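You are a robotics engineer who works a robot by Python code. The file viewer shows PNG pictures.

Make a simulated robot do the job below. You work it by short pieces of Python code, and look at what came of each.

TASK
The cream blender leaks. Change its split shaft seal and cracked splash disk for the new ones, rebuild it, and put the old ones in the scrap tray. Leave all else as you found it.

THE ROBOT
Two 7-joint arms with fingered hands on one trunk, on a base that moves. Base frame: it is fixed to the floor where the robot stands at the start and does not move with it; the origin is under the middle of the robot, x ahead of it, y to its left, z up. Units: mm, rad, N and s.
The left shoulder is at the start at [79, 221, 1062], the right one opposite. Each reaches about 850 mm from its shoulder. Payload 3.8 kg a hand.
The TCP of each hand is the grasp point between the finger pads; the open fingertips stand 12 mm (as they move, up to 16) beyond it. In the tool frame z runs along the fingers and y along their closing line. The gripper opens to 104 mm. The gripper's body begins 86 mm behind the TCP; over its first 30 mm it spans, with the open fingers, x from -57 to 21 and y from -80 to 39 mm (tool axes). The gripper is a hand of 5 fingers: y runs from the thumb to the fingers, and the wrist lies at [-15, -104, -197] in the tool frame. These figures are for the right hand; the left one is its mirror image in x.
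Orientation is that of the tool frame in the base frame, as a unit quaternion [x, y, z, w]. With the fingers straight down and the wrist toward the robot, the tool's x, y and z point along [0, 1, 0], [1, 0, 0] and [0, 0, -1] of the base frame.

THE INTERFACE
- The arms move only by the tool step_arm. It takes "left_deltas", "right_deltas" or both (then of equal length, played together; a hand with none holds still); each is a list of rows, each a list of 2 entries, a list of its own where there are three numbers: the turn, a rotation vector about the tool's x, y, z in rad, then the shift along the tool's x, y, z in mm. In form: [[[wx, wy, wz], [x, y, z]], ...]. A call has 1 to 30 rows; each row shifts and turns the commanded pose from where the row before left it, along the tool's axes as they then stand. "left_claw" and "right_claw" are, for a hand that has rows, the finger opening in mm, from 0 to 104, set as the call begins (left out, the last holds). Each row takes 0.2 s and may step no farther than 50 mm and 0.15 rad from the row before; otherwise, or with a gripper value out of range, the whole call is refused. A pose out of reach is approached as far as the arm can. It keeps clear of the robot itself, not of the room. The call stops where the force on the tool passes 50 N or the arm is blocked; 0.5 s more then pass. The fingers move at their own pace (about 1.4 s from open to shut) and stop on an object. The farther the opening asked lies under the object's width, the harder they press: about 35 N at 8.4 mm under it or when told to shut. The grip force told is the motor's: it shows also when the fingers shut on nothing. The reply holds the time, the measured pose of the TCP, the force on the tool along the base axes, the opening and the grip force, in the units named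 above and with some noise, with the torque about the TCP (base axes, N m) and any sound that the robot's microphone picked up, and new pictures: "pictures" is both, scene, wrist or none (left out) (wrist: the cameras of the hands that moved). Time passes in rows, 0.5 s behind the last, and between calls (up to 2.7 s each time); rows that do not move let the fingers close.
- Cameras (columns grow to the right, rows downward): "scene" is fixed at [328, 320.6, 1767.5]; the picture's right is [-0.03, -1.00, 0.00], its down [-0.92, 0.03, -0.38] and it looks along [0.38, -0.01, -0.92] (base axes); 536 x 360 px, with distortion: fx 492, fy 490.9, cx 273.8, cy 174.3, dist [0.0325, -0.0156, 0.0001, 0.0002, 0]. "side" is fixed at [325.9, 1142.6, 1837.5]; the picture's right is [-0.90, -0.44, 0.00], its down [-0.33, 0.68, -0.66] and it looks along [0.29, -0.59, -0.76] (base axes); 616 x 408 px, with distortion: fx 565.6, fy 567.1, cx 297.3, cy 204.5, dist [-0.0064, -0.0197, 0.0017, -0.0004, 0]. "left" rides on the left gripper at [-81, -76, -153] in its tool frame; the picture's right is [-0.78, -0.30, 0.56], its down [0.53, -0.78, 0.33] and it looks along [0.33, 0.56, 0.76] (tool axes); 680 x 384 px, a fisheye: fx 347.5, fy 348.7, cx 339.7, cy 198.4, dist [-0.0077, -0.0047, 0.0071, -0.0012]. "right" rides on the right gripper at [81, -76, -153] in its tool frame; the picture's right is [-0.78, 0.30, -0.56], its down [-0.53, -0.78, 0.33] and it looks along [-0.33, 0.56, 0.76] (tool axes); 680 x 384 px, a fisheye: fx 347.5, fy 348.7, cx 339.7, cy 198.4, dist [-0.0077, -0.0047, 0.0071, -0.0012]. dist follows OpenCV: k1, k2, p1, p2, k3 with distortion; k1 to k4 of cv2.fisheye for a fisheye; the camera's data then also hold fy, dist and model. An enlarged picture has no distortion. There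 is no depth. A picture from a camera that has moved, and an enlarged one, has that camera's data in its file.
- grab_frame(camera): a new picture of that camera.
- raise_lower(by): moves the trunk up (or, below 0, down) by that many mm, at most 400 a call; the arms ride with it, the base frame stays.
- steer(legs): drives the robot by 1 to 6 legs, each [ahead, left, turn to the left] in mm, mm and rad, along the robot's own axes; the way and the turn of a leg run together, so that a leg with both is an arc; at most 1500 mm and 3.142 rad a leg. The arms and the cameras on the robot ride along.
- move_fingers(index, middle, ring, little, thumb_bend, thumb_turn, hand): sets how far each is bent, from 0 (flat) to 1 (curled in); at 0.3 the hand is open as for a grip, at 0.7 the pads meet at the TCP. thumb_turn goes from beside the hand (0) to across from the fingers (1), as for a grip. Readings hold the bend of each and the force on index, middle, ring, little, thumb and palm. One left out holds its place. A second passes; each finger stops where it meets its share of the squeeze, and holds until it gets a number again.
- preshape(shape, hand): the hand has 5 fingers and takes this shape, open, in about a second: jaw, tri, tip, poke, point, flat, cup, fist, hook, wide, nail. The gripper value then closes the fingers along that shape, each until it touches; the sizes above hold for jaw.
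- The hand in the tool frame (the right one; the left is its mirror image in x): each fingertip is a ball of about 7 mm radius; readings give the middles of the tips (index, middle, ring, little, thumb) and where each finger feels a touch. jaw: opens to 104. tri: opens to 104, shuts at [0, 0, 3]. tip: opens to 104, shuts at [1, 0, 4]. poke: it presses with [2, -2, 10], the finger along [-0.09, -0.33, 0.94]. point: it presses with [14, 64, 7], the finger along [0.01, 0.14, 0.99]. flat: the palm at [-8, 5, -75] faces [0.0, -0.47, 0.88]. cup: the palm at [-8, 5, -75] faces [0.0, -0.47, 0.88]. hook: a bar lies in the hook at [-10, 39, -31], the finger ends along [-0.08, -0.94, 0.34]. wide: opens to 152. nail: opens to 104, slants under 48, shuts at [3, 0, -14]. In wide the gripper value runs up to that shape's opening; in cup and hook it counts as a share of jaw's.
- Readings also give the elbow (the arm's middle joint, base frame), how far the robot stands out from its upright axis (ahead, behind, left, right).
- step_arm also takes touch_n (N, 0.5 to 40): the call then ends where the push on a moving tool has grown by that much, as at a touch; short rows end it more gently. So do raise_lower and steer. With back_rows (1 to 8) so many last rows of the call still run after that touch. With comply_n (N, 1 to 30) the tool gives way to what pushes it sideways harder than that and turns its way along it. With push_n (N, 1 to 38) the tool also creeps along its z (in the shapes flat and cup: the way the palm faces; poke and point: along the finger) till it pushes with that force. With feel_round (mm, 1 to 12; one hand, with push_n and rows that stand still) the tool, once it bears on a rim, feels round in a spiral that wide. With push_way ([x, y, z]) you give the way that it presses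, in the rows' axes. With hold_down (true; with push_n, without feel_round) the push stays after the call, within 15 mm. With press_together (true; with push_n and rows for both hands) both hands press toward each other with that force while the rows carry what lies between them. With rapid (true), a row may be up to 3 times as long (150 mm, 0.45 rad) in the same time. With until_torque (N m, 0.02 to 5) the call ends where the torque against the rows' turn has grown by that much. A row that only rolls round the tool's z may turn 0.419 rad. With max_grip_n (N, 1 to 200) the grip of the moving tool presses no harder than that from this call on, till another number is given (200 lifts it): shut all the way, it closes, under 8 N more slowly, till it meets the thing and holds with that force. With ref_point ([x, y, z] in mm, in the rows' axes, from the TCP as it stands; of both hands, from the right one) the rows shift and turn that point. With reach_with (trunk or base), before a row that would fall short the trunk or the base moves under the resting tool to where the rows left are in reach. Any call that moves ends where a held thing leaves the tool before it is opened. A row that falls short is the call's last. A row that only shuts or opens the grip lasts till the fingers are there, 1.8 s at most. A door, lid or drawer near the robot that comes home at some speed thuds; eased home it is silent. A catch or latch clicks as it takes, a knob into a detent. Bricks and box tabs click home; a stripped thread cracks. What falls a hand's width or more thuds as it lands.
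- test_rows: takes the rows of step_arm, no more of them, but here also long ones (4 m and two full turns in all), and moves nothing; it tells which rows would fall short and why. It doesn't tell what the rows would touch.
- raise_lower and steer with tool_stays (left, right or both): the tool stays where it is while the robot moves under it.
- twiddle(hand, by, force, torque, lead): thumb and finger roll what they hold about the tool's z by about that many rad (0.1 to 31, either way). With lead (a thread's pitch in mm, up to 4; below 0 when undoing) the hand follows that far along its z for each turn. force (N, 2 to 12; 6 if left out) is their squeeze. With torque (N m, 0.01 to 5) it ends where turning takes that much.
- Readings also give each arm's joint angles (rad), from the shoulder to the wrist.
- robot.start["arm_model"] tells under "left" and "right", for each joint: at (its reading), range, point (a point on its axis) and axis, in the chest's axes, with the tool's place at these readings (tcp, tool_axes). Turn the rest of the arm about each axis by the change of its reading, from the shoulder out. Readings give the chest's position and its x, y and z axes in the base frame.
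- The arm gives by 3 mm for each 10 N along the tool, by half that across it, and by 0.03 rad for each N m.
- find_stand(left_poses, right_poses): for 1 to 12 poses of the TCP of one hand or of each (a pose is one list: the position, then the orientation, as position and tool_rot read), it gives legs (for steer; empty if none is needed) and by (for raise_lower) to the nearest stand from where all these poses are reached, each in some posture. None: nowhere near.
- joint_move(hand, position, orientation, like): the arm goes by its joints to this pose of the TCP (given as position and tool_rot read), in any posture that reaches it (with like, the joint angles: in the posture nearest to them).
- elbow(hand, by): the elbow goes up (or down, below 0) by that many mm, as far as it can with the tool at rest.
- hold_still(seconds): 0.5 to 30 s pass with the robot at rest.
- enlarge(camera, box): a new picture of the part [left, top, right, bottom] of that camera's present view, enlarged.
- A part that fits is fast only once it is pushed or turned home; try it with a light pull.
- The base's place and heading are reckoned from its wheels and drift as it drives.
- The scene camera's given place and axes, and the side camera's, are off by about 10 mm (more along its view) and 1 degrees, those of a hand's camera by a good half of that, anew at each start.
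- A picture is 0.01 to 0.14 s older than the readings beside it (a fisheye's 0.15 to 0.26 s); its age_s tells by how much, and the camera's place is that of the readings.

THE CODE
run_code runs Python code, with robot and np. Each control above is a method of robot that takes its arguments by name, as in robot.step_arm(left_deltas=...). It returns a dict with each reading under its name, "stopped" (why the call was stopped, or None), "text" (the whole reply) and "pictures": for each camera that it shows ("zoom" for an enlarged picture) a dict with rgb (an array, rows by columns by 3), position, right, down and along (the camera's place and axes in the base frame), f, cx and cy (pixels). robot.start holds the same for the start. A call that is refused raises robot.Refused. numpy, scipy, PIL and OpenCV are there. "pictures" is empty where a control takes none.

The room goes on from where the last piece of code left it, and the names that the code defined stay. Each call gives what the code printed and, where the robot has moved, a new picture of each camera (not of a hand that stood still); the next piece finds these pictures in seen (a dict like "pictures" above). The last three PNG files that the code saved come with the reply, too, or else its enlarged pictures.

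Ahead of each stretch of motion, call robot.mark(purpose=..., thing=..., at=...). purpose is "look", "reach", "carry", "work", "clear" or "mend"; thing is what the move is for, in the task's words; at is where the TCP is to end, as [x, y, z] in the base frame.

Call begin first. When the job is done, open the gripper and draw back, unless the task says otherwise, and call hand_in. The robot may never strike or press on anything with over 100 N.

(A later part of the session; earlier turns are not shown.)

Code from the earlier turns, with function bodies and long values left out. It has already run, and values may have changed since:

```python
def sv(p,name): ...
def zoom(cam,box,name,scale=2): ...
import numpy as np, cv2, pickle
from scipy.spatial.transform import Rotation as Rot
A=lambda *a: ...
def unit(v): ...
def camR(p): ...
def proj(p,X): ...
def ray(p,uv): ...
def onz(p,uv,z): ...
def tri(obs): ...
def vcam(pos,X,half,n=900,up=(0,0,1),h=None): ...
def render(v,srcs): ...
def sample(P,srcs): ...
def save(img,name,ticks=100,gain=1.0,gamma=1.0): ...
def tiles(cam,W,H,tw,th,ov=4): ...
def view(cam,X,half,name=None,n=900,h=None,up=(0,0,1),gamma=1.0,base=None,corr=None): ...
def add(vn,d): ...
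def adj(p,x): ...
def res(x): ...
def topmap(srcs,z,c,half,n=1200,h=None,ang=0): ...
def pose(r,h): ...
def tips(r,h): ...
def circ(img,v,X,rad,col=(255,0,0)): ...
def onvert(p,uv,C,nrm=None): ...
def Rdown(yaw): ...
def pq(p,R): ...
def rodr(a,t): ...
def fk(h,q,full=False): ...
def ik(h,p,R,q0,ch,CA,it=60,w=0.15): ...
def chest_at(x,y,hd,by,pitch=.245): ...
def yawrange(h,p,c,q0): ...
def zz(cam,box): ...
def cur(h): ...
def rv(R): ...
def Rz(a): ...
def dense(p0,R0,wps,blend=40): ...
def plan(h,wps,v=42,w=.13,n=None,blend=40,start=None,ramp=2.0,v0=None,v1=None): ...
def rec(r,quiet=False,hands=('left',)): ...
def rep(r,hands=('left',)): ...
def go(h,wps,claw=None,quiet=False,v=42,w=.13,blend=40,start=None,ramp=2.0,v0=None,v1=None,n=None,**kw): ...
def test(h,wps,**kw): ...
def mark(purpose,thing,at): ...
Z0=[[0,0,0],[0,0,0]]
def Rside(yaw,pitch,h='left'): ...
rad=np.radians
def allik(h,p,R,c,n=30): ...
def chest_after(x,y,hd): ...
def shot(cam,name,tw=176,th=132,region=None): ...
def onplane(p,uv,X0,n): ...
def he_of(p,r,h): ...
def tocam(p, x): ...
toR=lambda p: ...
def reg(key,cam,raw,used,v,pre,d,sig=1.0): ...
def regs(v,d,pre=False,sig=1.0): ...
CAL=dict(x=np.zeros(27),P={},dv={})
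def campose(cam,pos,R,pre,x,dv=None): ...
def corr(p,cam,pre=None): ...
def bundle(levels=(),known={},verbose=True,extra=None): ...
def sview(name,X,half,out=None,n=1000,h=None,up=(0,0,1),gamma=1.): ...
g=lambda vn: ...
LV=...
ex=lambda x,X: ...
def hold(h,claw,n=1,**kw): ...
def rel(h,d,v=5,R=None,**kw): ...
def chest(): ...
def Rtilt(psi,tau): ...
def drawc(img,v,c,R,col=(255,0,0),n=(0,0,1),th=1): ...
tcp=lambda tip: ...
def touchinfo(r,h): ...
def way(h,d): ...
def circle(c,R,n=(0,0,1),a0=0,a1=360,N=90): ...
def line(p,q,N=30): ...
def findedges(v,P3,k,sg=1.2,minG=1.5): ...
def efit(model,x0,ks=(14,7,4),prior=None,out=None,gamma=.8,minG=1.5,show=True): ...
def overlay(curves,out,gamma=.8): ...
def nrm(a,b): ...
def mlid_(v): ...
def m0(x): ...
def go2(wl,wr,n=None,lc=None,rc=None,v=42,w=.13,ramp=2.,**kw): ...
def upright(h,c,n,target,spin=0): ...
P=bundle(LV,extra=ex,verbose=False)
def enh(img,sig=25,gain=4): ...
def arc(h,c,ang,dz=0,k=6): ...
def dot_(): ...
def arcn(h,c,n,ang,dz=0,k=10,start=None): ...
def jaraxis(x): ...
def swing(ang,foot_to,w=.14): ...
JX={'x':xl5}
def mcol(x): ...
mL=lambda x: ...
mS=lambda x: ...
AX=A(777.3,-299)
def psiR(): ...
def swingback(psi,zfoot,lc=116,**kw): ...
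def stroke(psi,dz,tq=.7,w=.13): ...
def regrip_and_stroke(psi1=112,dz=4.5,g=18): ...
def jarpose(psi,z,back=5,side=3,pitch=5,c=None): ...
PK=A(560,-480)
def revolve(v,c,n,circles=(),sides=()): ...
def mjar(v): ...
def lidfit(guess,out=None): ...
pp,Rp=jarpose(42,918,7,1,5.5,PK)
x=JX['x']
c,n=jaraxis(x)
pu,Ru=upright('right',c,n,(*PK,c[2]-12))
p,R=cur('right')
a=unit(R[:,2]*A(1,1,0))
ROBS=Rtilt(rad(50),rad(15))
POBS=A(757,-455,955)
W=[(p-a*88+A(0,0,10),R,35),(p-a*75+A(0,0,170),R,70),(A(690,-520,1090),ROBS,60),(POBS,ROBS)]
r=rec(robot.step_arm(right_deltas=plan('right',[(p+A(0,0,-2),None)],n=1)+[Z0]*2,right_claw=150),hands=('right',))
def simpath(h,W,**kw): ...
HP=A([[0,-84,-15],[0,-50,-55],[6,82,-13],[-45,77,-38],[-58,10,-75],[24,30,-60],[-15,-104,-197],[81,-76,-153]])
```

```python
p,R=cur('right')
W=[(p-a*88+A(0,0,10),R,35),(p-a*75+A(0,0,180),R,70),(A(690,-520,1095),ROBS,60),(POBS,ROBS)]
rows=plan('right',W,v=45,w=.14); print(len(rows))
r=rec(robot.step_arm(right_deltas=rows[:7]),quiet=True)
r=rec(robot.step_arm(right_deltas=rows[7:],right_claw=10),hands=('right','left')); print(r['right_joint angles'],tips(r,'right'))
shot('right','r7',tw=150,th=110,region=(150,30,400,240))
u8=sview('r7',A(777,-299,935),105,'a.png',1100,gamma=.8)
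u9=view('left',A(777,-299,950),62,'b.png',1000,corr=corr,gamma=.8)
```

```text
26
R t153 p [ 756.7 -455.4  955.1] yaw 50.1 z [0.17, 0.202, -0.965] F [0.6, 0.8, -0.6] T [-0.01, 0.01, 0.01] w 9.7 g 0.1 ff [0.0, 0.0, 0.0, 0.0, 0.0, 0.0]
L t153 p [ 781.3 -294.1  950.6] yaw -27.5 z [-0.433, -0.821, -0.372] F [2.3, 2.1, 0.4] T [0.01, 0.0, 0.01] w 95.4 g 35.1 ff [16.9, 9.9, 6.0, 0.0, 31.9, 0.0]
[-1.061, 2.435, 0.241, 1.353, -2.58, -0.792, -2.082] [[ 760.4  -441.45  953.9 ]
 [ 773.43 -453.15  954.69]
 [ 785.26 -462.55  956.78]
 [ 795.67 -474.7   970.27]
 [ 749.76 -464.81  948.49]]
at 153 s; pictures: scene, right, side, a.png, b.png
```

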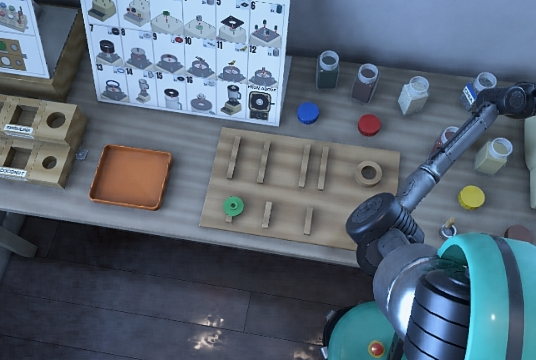

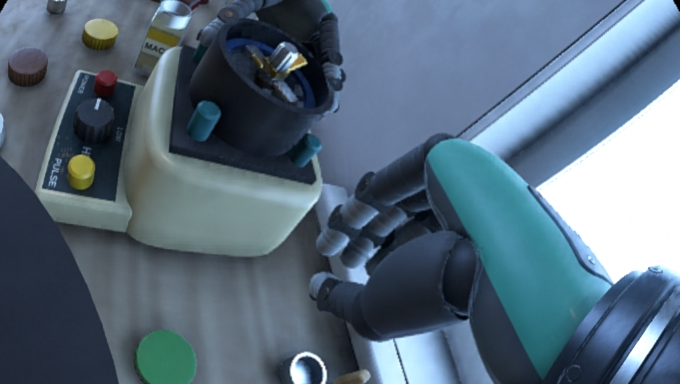

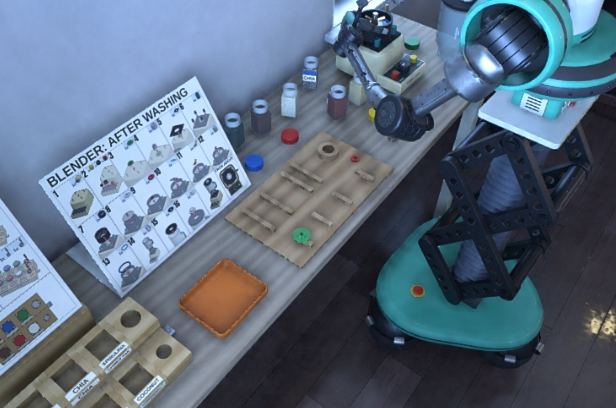

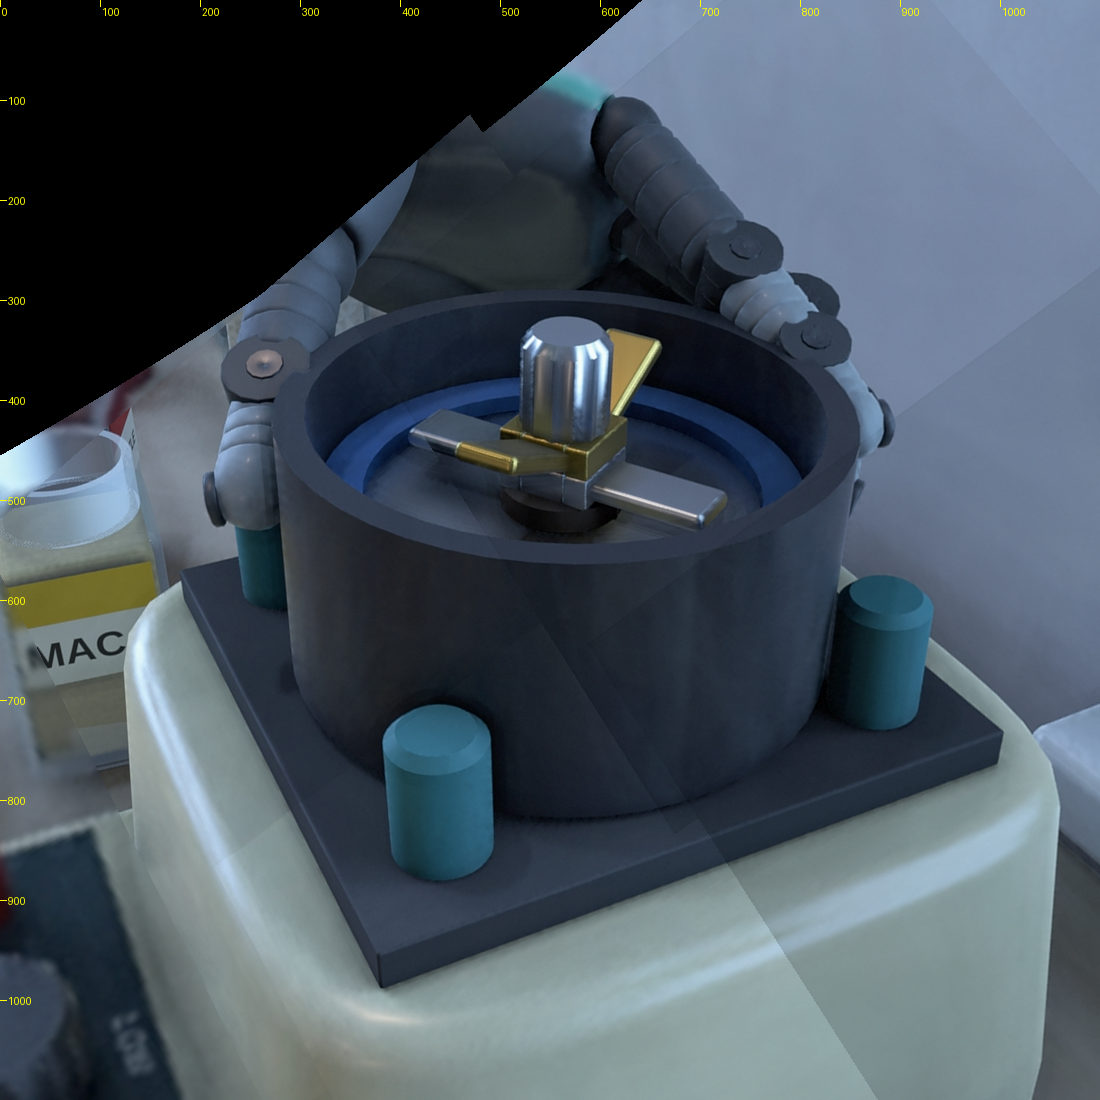

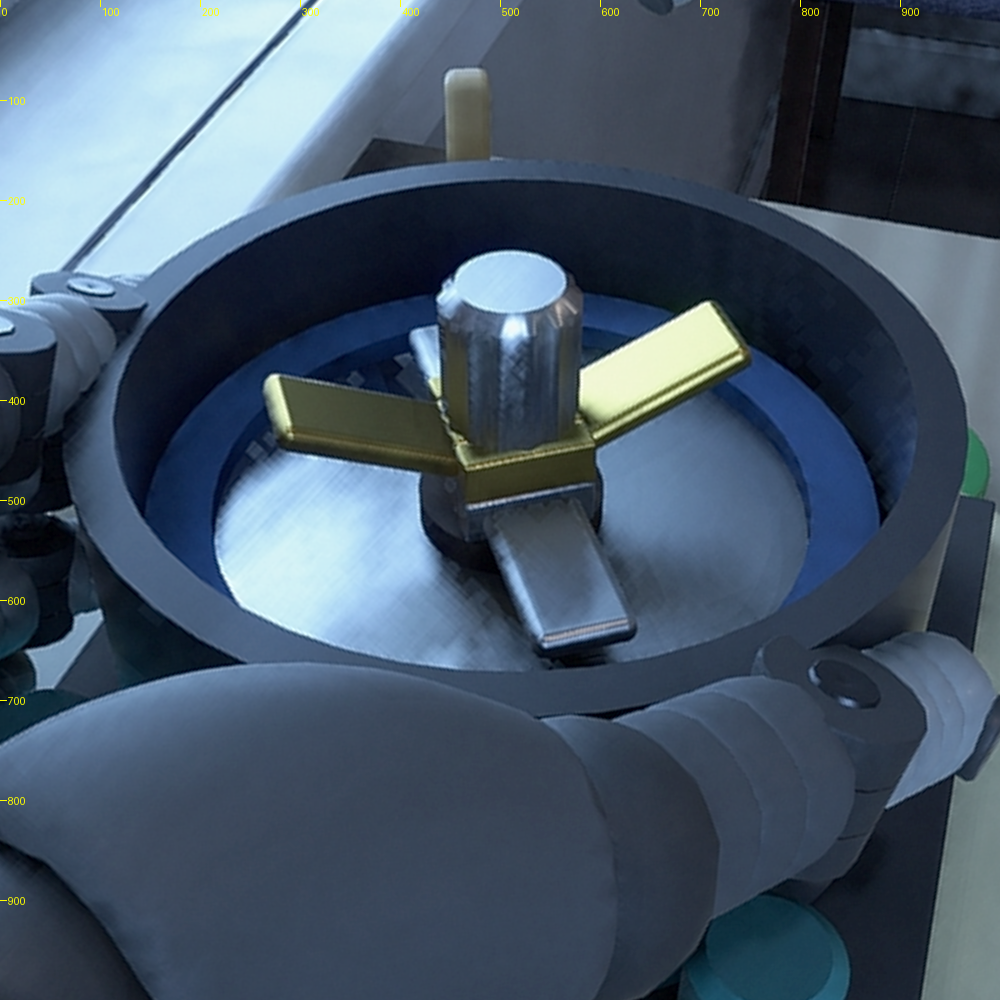

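```python
regs(u8,dict(postNR=(437,727),postFR=(884,595),plNR=(381,954),plNL=(181,571),plFR=(1004,731),nut2=(566,332),g1=(609,331),g2=(660,341),g3=(458,447),g4=(514,465),s1=(411,431),s2=(442,410),s3=(724,493)),sig=2)
reg('l8','left',u9['raw'],u9['src'],u9,False,dict(nut2=(511,282),postNL=(775,947),g1=(285,433),g2=(272,378),g3=(747,350),g4=(710,303),s1=(634,621),s2=(540,636),s3=(412,330)),3)
def ex(x,X):
    q=[X[k] for k in('postNL','postNR','postFR','postFL')]; pl=[X[k] for k in('plNL','plNR','plFR','plFL')]
    return np.r_[(X['cap'][:2]-X['nut'][:2])/.5,(q[0]+q[2]-q[1]-q[3])[:2]/.3,(pl[0]+pl[2]-pl[1]-pl[3])[:2]/.3,(sum(q)-sum(pl))[:2]/4/.2,(np.linalg.norm(q[0]-q[1])-np.linalg.norm(q[1]-q[2]))/.3,(X['nut2'][2]-X['nut'][2])/.5]
P=bundle(LV,extra=ex)
for k in ['nut','nut2','postNL','postNR','postFR','postFL','plNL','g1','g2','g3','g4','s1','s2','s3','bFR','L3a','seal','disk']: print(k,P[k],end='; ')
PC=sum(P[k] for k in('postNL','postNR','postFR','postFL'))/4; print('\nPC',PC,CAL['sd']['postNL'])
```

```text
scene rms 1.0 worst S4a 2.1 
side rms 1.2 worst L2b 2.6 
l0 rms 0.9 worst S4a 2.2 [ 0.   0.2  0.  -0.2  0.   0.1]
r0 rms 0.7 worst postFL 1.1 [ 0.2 -0.5 -1.1  0.4 -0.2  0. ]
r2 rms 0.8 worst plNL 1.5 [ 0.5  0.6  0.  -0.1  0.1 -0.1]
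l3 rms 0.8 worst S2a 1.7 [ 0.1 -0.1 -0.1  0.1  0.1 -0.3]
r3 rms 0.3 worst m500 0.4 [-0.2 -0.   0.1  0.  -0.   0.1]
r1 rms 0.7 worst redcap 1.3 [-0.4  0.2  1.  -0.1  0.   0.1]
l4 rms 1.5 worst plNL 2.0 [-0.  -0.1  0.4  0.1 -0.2  0. ]
l6 rms 1.8 worst postNL 2.8 [-1.   0.2 -0.1 -0.3 -0.3  0.7]
r7 rms 0.6 worst postNR 1.4 [ 0.1  0.5  0.3 -0.2  0.1 -0.2]
l8 rms 0.5 worst postNL 1.2 [ 0.5 -0.3  0.1  0.3  0.2 -0.4]
left [-0.55  0.03  0.11] [0.74 5.02 5.06] sd [0.11 0.1  0.07] [0.59 0.6  0.86]
right [-0.9   0.71  0.06] [ 1.25 -3.75  2.81] sd [0.08 0.08 0.08] [0.59 0.63 0.71]
scene [ 0.13 -0.67  0.6 ] [ -8.6  -10.22  -7.58] sd [0.18 0.17 0.09] [3.11 3.24 1.46]
side [ 0.42  0.26 -0.4 ] [-2.13  0.3  -5.72] sd [0.09 0.1  0.08] [2.82 2.39 2.64]
odo [-6.03 -1.05] 0.11449488286640606 [0.83 0.92]
nut [ 777.54 -298.68  979.4 ]; nut2 [ 777.22 -300.93  980.06]; postNL [ 744.57 -246.89  937.37]; postNR [ 725.63 -331.84  937.35]; postFR [ 810.54 -350.5   937.28]; postFL [ 829.44 -265.44  937.27]; plNL [ 731.25 -226.16  911.96]; g1 [ 800.61 -285.61  969.  ]; g2 [ 804.49 -295.45  968.9 ]; g3 [ 749.79 -306.21  968.89]; g4 [ 754.05 -315.98  968.22]; s1 [ 761.01 -274.35  955.37]; s2 [ 770.86 -270.89  955.49]; s3 [ 793.18 -326.08  953.48]; bFR [778.95  53.29 804.48]; L3a [703.16 278.07 815.32]; seal [653.3  116.57 811.11]; disk [662.09 415.33 824.02]; 
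PC [ 777.54 -298.67  937.32] [0.43 0.51 0.51]
at 153 s; pictures: none, as the robot has not moved
```

```python
AX=PC[:2].copy(); ZPL=912.0; ZB=804.5; ZR=815.3
for nm in('L1','L2','L3','L4','S2','S3','S4'): P[nm]=sum(P[nm+k] for k in 'abcd')/4; print(nm,P[nm],end=' ')
def mcollar(vs,dims=None):
    def m(x):
        c=x[:3]; n=nrm(x[3],x[4]); Ro,Ri,H=dims or x[5:8]; out=[]
        for v,bot in vs:
            out+=revolve(v,c,n,[(Ro,0,'a'),(Ri,0,'a')]+([(Ro,-H,'n')] if bot else []),[(Ro,-3,Ro,-H+3,20)] if bot else [])
        return out
    return m
vR=view('right',A(777,-299,940),75,None,900,corr=corr); vL=view('left',A(777,-299,955),68,None,900,corr=corr)
xc=efit(mcollar([(vR,True),(vL,False)]),[777,-301,962,0,0,51.7,46,50],ks=(16,8,4),prior=[5,5,5,.1,.1,1,1,2],minG=.8)
COL=tuple(xc[5:8]); print(np.degrees(xc[3:5]))
pL,RL=cur('left'); CIH=(RL.T@(xc[:3]-pL),RL.T@nrm(*xc[3:5])); print(CIH)
def carrypose(cih,target,psi):
    """hand pose that puts the held point at target, upright, with the tool's z heading psi (deg)"""
    R0=cur('left')[1]; Q=Rot.align_vectors([[0,0,1]],[R0@cih[1]])[0].as_matrix(); R=Q@R0
    R=Rz(rad(psi)-np.arctan2(R[1,2],R[0,2]))@R; return A(target)-R@cih[0],R
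C34=(P['L3']+P['L4'])/2
W=[(pL+A(0,0,48),RL,20),(*carrypose(CIH,(735,-60,1025),-95),100),(*carrypose(CIH,(745,215,960),-62),60),carrypose(CIH,(C34[0],C34[1],ZR+COL[2]+22),-60)]
test('left',W+[carrypose(CIH,(C34[0],C34[1],ZR+COL[2]),-60)]); dot_()
```

```text
L1 [776.   414.42 815.25] L2 [763.08 349.74 815.25] L3 [751.09 262.97 815.29] L4 [743.25 223.75 815.26] S2 [642.69 345.98 815.33] S3 [626.02 262.41 815.26] S4 [606.49 164.07 815.27] fit [ 776.71 -301.59  962.95    0.     -0.03   51.97   45.61   48.35] n 304 med 1.37 inl 0.53
[ 0.04 -1.49]
(array([-14.71,  -0.78,   3.54]), array([-0.94, -0.  , -0.35]))
18 every row is in reach
left fingertips at the last pose, as now bent (base frame): [[793.0, 274.0, 855.0], [789.0, 277.0, 839.0], [783.0, 285.0, 825.0], [775.0, 308.0, 818.0], [694.0, 221.0, 851.0]]
at 153 s; pictures: scene, side, z.png
```

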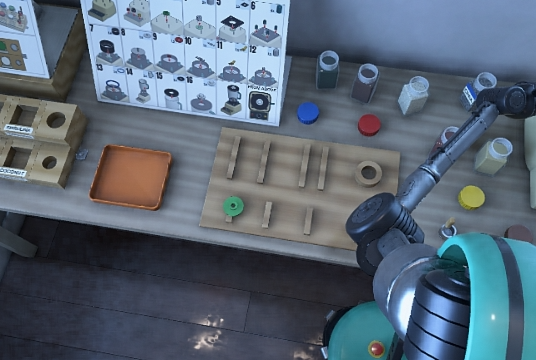

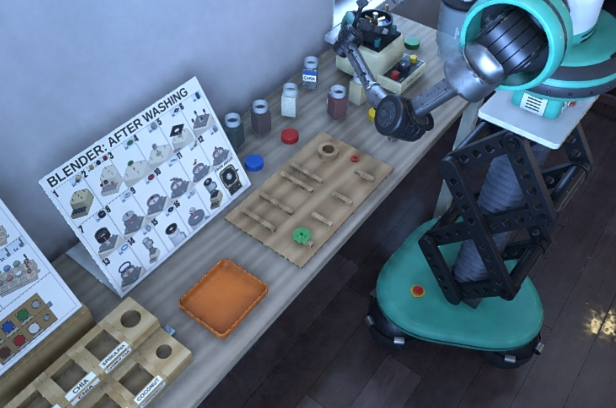

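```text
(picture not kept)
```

```python
COL=(51.8,45.7,49.5)
mark('carry','blender collar',carrypose(CIH,(C34[0],C34[1],ZR+COL[2]),-60)[0])
r=rel('left',(0,1,22),v=5,touch_n=8)
if not r['stopped']:
    pL,RL=cur('left')
    W=[(pL+A(0,0,28),RL,15),(*carrypose(CIH,(735,-60,1025),-95),100),(*carrypose(CIH,(745,215,960),-62),60),carrypose(CIH,(C34[0],C34[1],ZR+COL[2]+18),-60)]
    r=go('left',W,v=38,ramp=3)
    vL=view('left',A(C34[0],C34[1],870),68,None,800,corr=corr); vC=view('scene',A(C34[0],C34[1],860),90,None,800,up=(1,0,0),corr=corr)
    xc=efit(mcollar([(vL,False),(vC,False)],COL),[C34[0],C34[1],ZR+COL[2]+18,0,0],ks=(20,10,5),prior=[5,5,5,.05,.05],minG=.8,out='a.png'); print(np.degrees(xc[3:5]))
    vR=view('right',A(777,-299,920),75,'b.png',1000,corr=corr,gamma=.8)
```

```text
L t154 p [ 780.4 -292.3  974.5] yaw -27.5 z [-0.433, -0.821, -0.372] F [-0.1, 0.3, -3.1] T [0.01, -0.02, 0.0] w 95.5 g 35.4 ff [16.3, 10.0, 6.0, 0.0, 32.5, 0.0]
L t159 p [743.1 252.1 867. ] yaw 29.9 z [0.467, -0.813, -0.349] F [-0.2, 0.8, -2.3] T [0.03, 0.01, -0.02] w 95.4 g 34.9 ff [15.9, 9.1, 5.0, 0.0, 30.3, 0.1]
fit [743.05 245.31 887.35   0.04  -0.01] n 340 med 1.47 inl 0.51
[ 2.51 -0.73]
at 159 s; pictures: scene, left, side, a.png, b.png
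```

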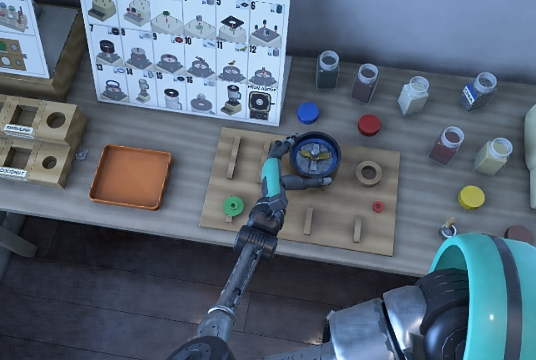

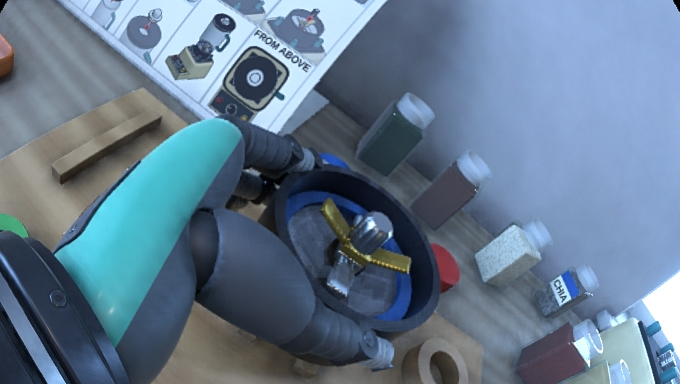

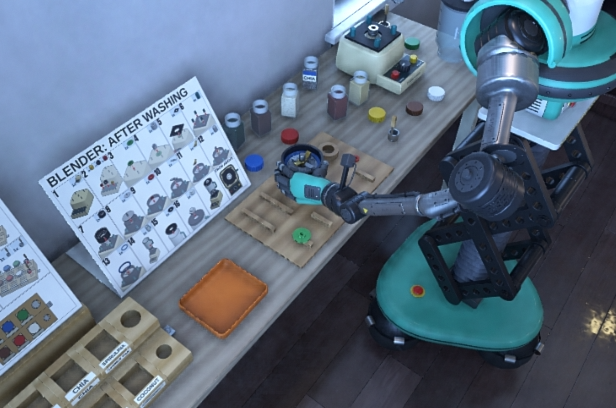

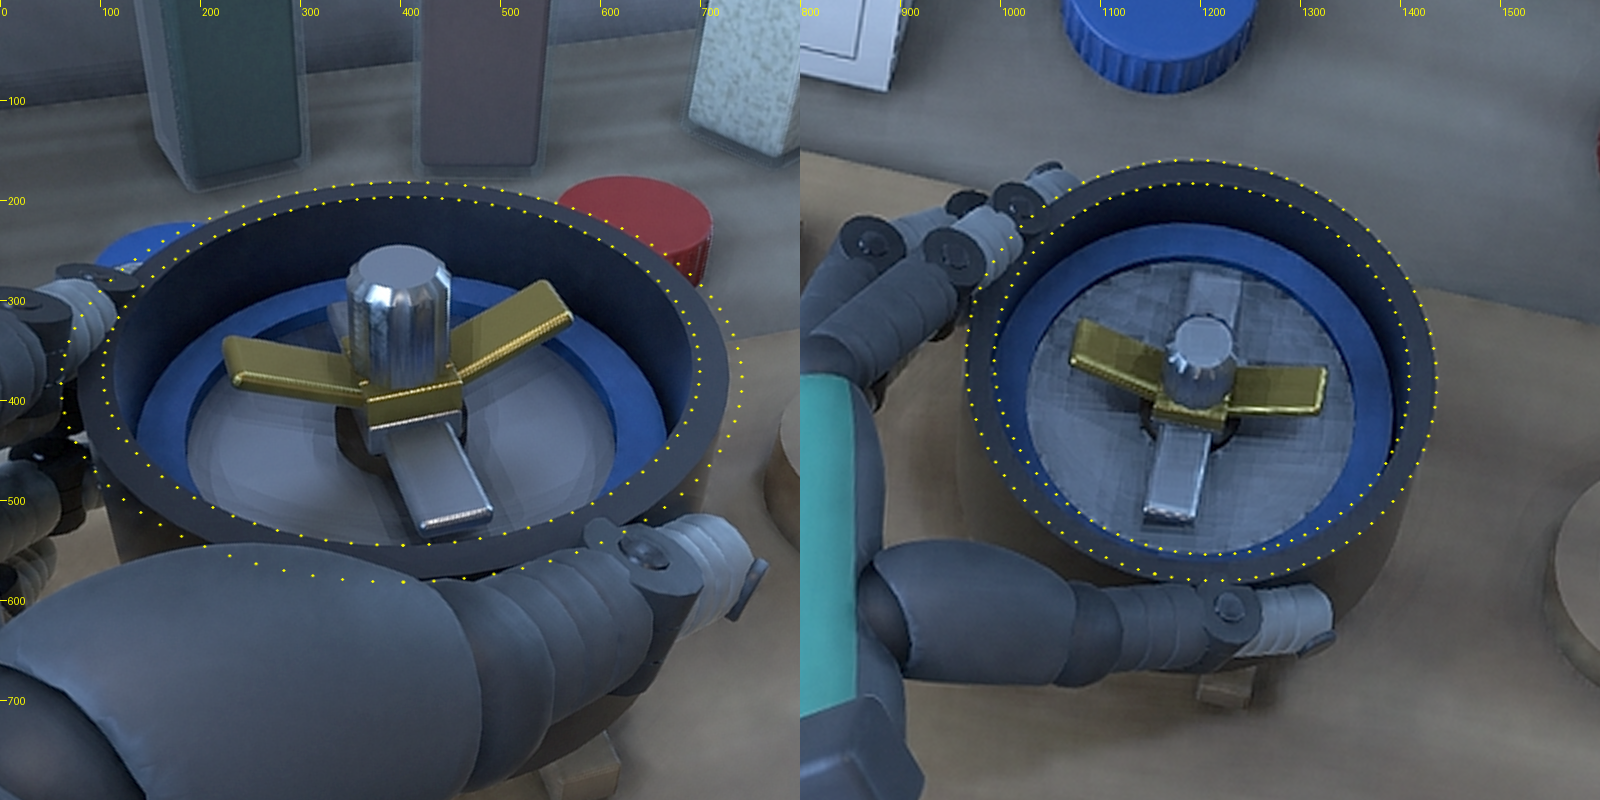

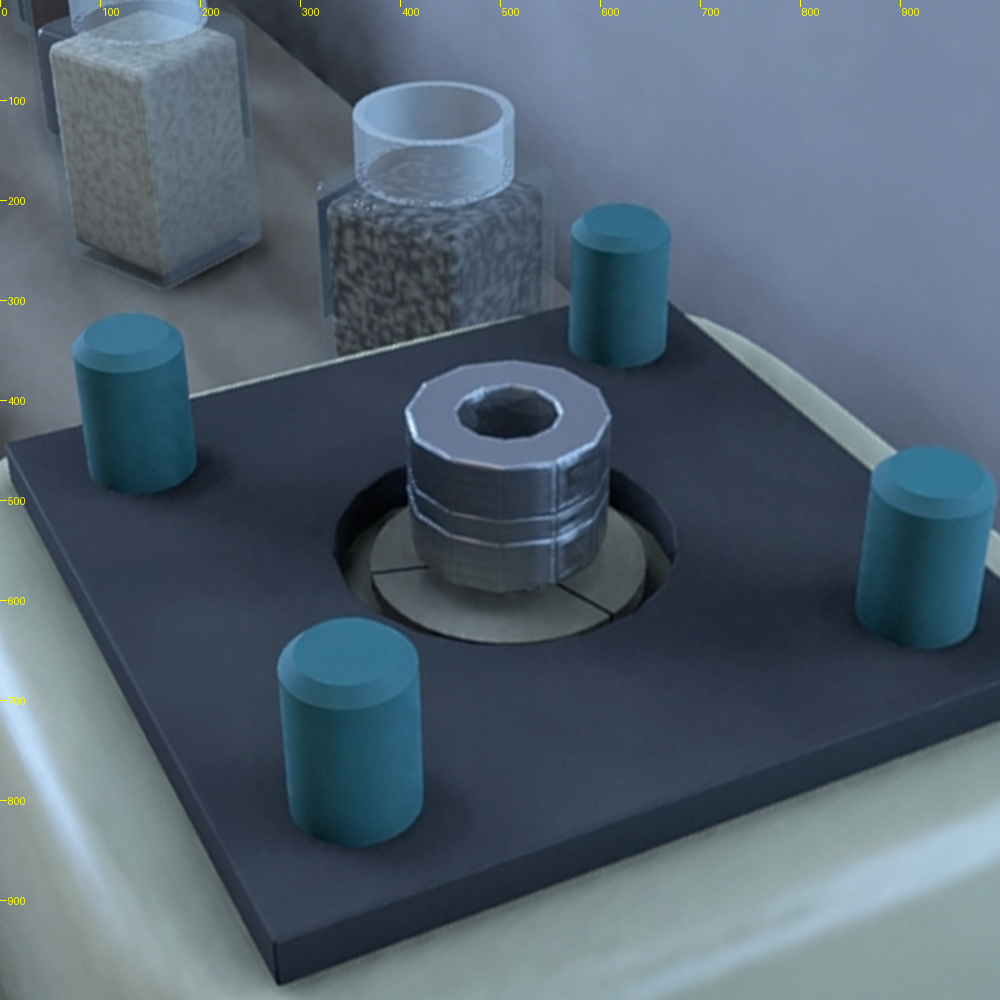

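```python
r=rel('left',(0,0,-24),v=3,touch_n=3); touchinfo(r,'left')
p,R=cur('left'); print('collar top by hand',p+R@CIH[0])
r=rec(robot.step_arm(left_deltas=plan('left',[(p+A(0,0,-.7),None)],n=1)+[Z0]*2,left_claw=128)); touchinfo(r,'left')
vL=view('left',A(C34[0],C34[1],860),68,None,800,corr=corr); vC=view('scene',A(C34[0],C34[1],850),90,None,800,up=(1,0,0),corr=corr)
xa=efit(mcollar([(vL,False)],COL),[C34[0],C34[1],ZR+COL[2],0,0],ks=(20,10,5),prior=[5,5,5,.05,.05],minG=.8)
xb=efit(mcollar([(vC,False)],COL),[C34[0],C34[1],ZR+COL[2],0,0],ks=(20,10,5),prior=[5,5,.1,.001,.001],minG=.8)
overlay(mcollar([(vL,False)],COL)(xa)+mcollar([(vC,False)],COL)(xb),'a.png')
```

```text
L t161 p [742.9 249.8 855.9] yaw 30.1 z [0.47, -0.811, -0.347] F [-0.3, 0.8, -0.7] T [0.09, -0.07, -0.01] w 95.5 g 34.9 ff [16.0, 9.5, 5.5, 0.1, 30.7, 0.1]
   stopped: stopped in row 8 (left hand): the force on the tool changed by as much as was asked; the commanded pose now lies on the row's line, as far along as the tool got []
   finger 0 tip [794.32 271.55 860.61] contact [785.54 276.33 864.62] dir [-0.82  0.44  0.37]
   finger 1 tip [790.38 276.18 844.16] contact [786.33 274.   843.79] dir [-0.88 -0.47 -0.08]
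   finger 2 tip [783.78 283.81 830.66] contact [780.59 279.52 829.45] dir [-0.58 -0.78 -0.22]
   finger 4 tip [694.53 219.39 855.1 ] contact [696.37 229.76 859.58] dir [0.16 0.91 0.39]
collar top by hand [746.44 242.11 868.46]
L t162 p [742.8 249.8 855.5] yaw 30.1 z [0.47, -0.812, -0.346] F [0.3, -0.4, -0.1] T [0.02, 0.0, 0.01] w 128.8 g 0.0 ff [0.0, 0.1, 0.0, 0.0, 0.1, 0.1]
fit [751.42 241.93 864.54  -0.03  -0.02] n 161 med 1.25 inl 0.53
fit [741.89 244.6  874.8    0.     0.  ] n 185 med 0.83 inl 0.58
at 163 s; pictures: scene, left, side, a.png
```

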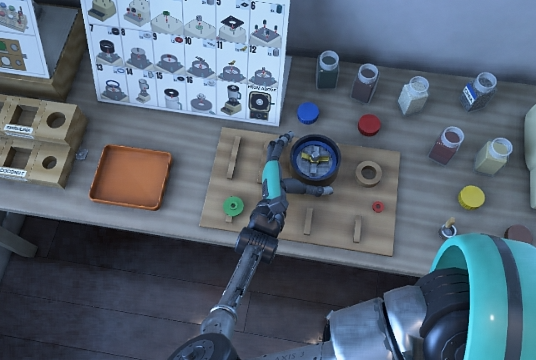

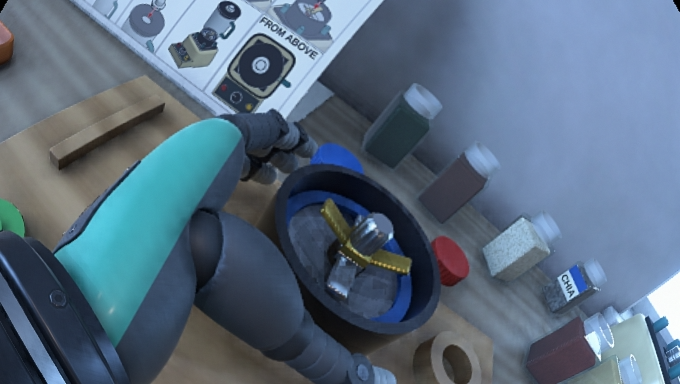

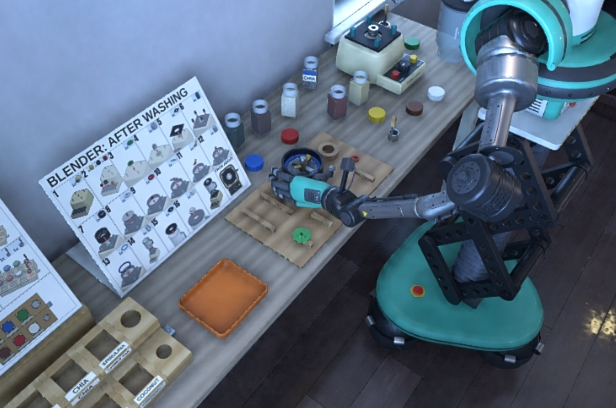

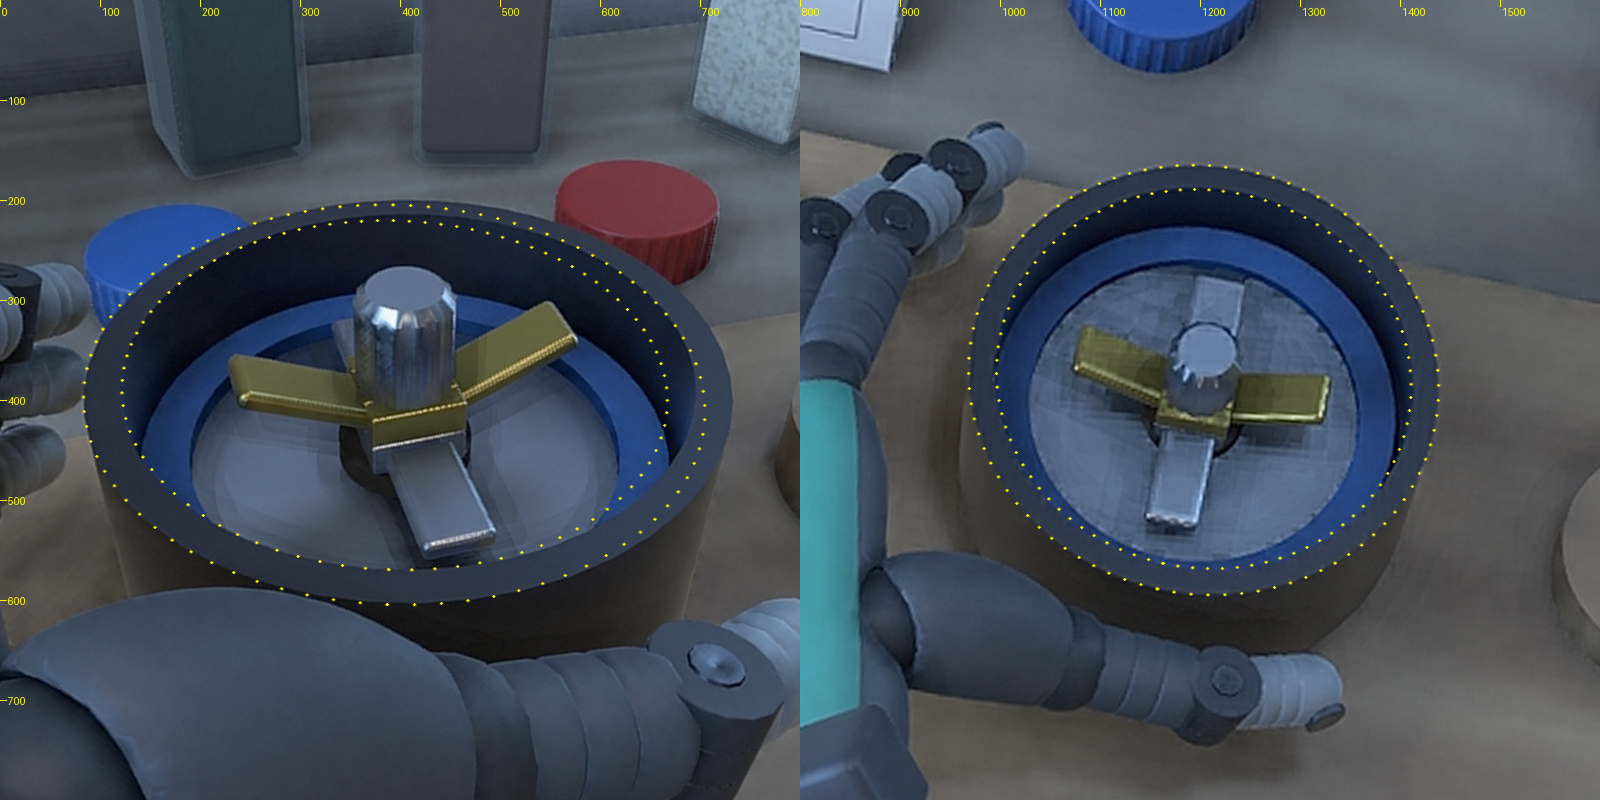

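```python
import inspect
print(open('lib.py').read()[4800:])
print(AX,ZPL,ZB,ZR)
vR=view('right',A(AX[0],AX[1],918),45,'a.png',n=1000,gamma=.7,corr=corr)
vS=view('scene',A(700,270,815),230,'b.png',n=1200,h=1000,up=(1,0,0),gamma=.8,corr=corr)
vD=view('side',A(700,270,815),230,'c.png',n=1200,h=1000,gamma=.8,corr=corr)
```

```text
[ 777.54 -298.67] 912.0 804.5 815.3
at 163 s; pictures: a.png, b.png, c.png
```

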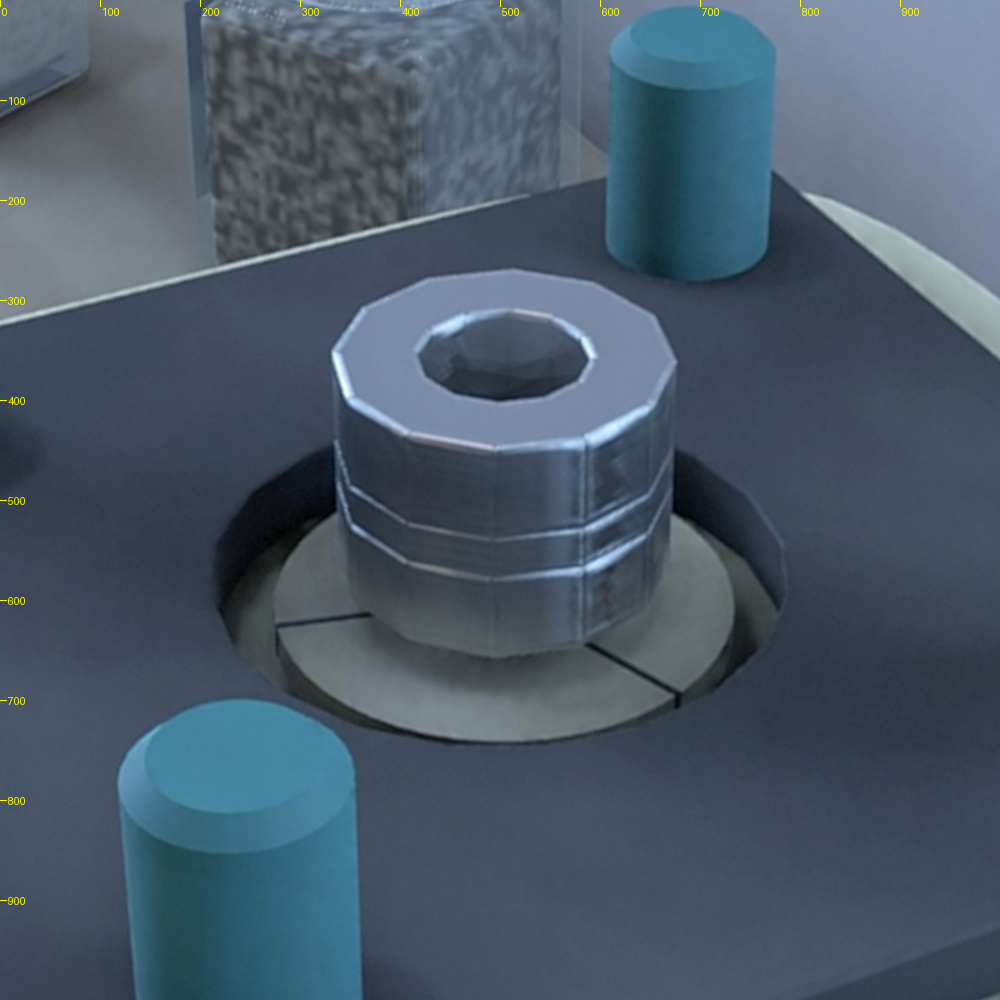

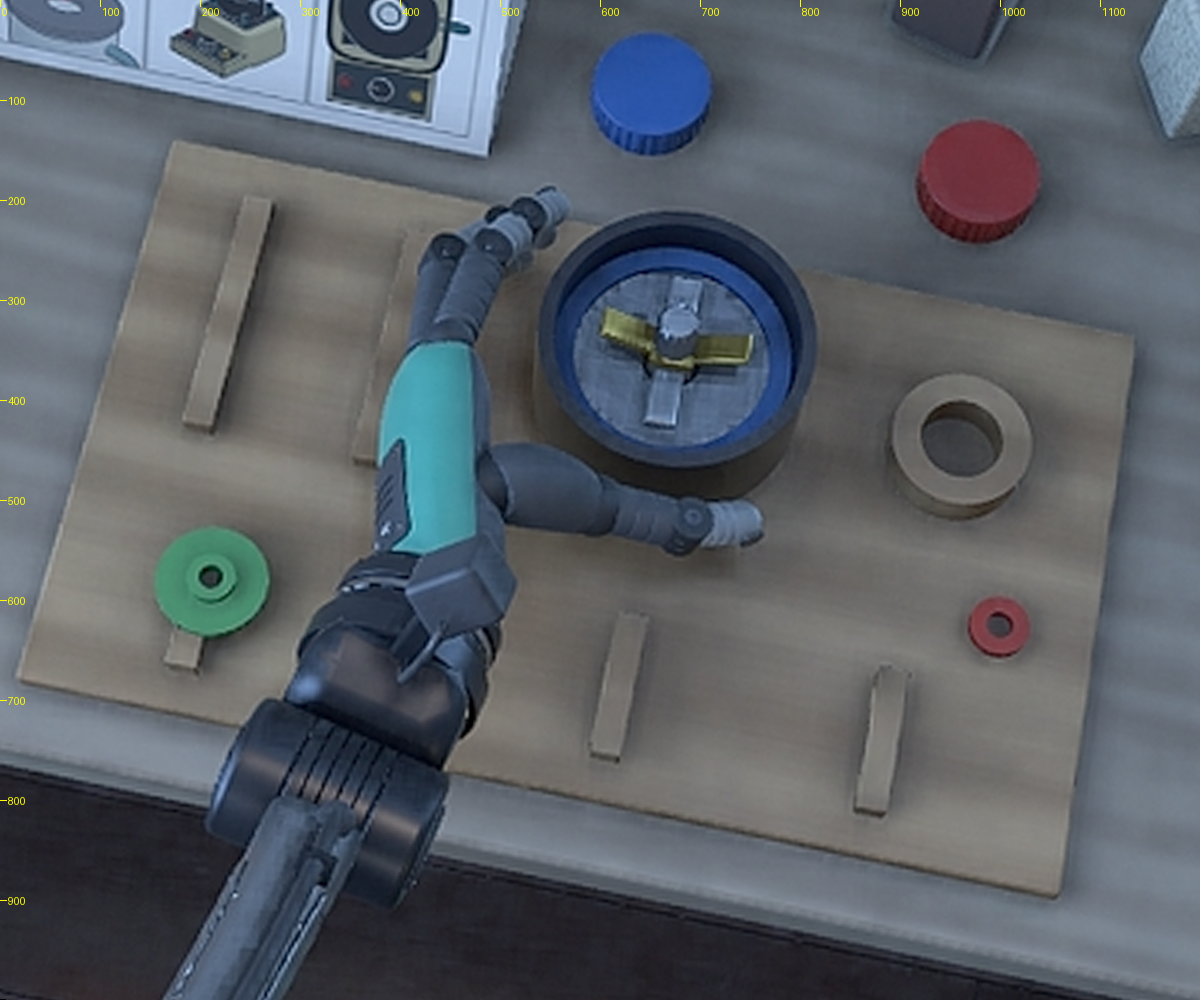

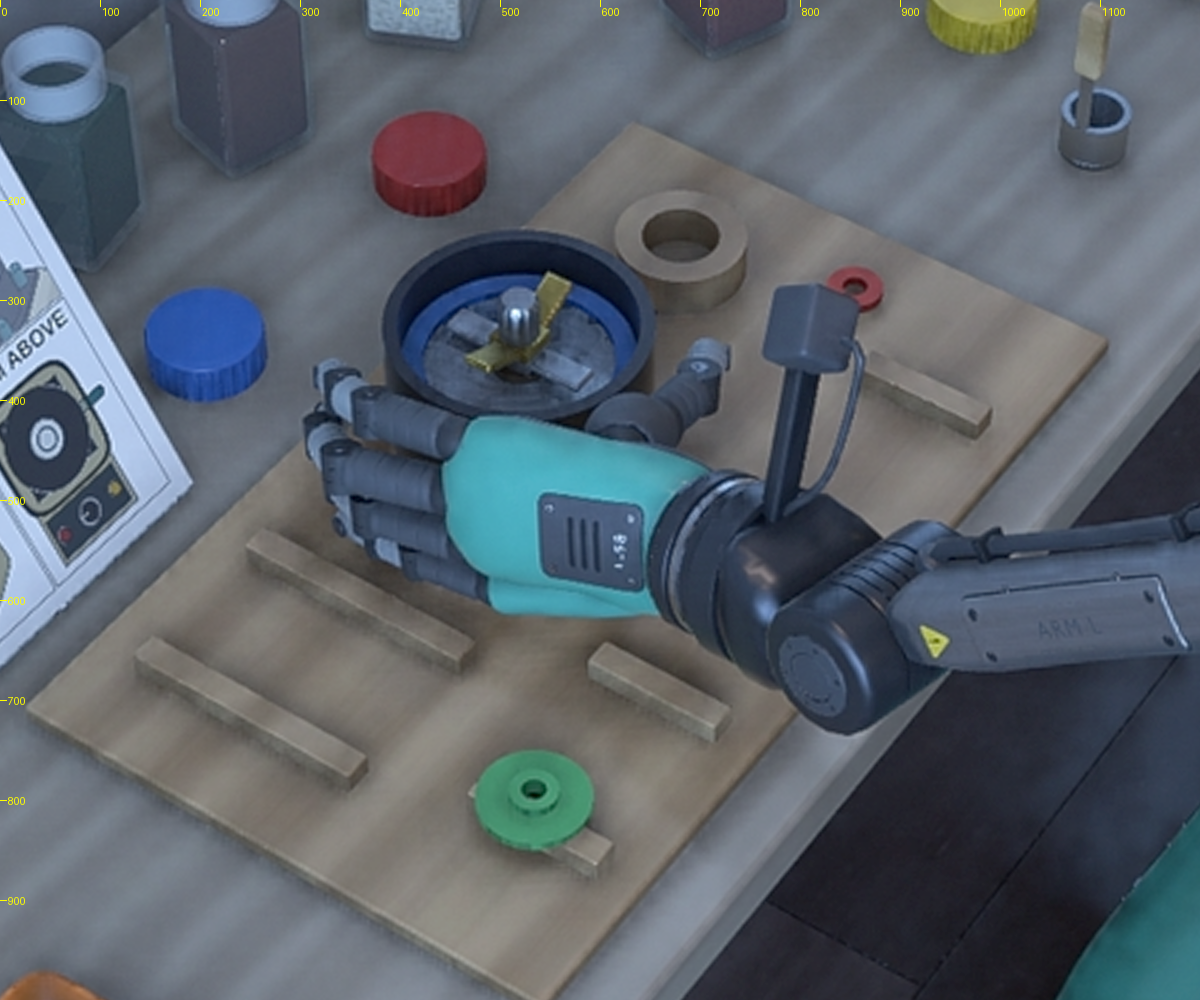

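```python
v1=view('scene',A(900,520,880),220,'a.png',n=1400,h=900,up=(1,0,0),gamma=.9,corr=corr)
v2=view('left',A(900,520,880),220,'b.png',n=1400,h=900,gamma=.9,corr=corr)
v3=view('scene',A(AX[0],AX[1],918),70,'c.png',n=900,up=(1,0,0),gamma=.7,corr=corr)
```

```text
Traceback (most recent call last):
  File "code87", line 3, in <module>
    v3=view('scene',A(AX[0],AX[1],918),70,'c.png',n=900,up=(1,0,0),gamma=.7,corr=corr)
  File "code7", line 12, in view
    z=robot.enlarge(camera=cam,box=box)['pictures']['zoom']
      ~~~~~~~~~~~~~^^^^^^^^^^^^^^^^^^^^
Refused: 543 is not a number from 0 to 536
at 163 s; pictures: a.png, b.png
```

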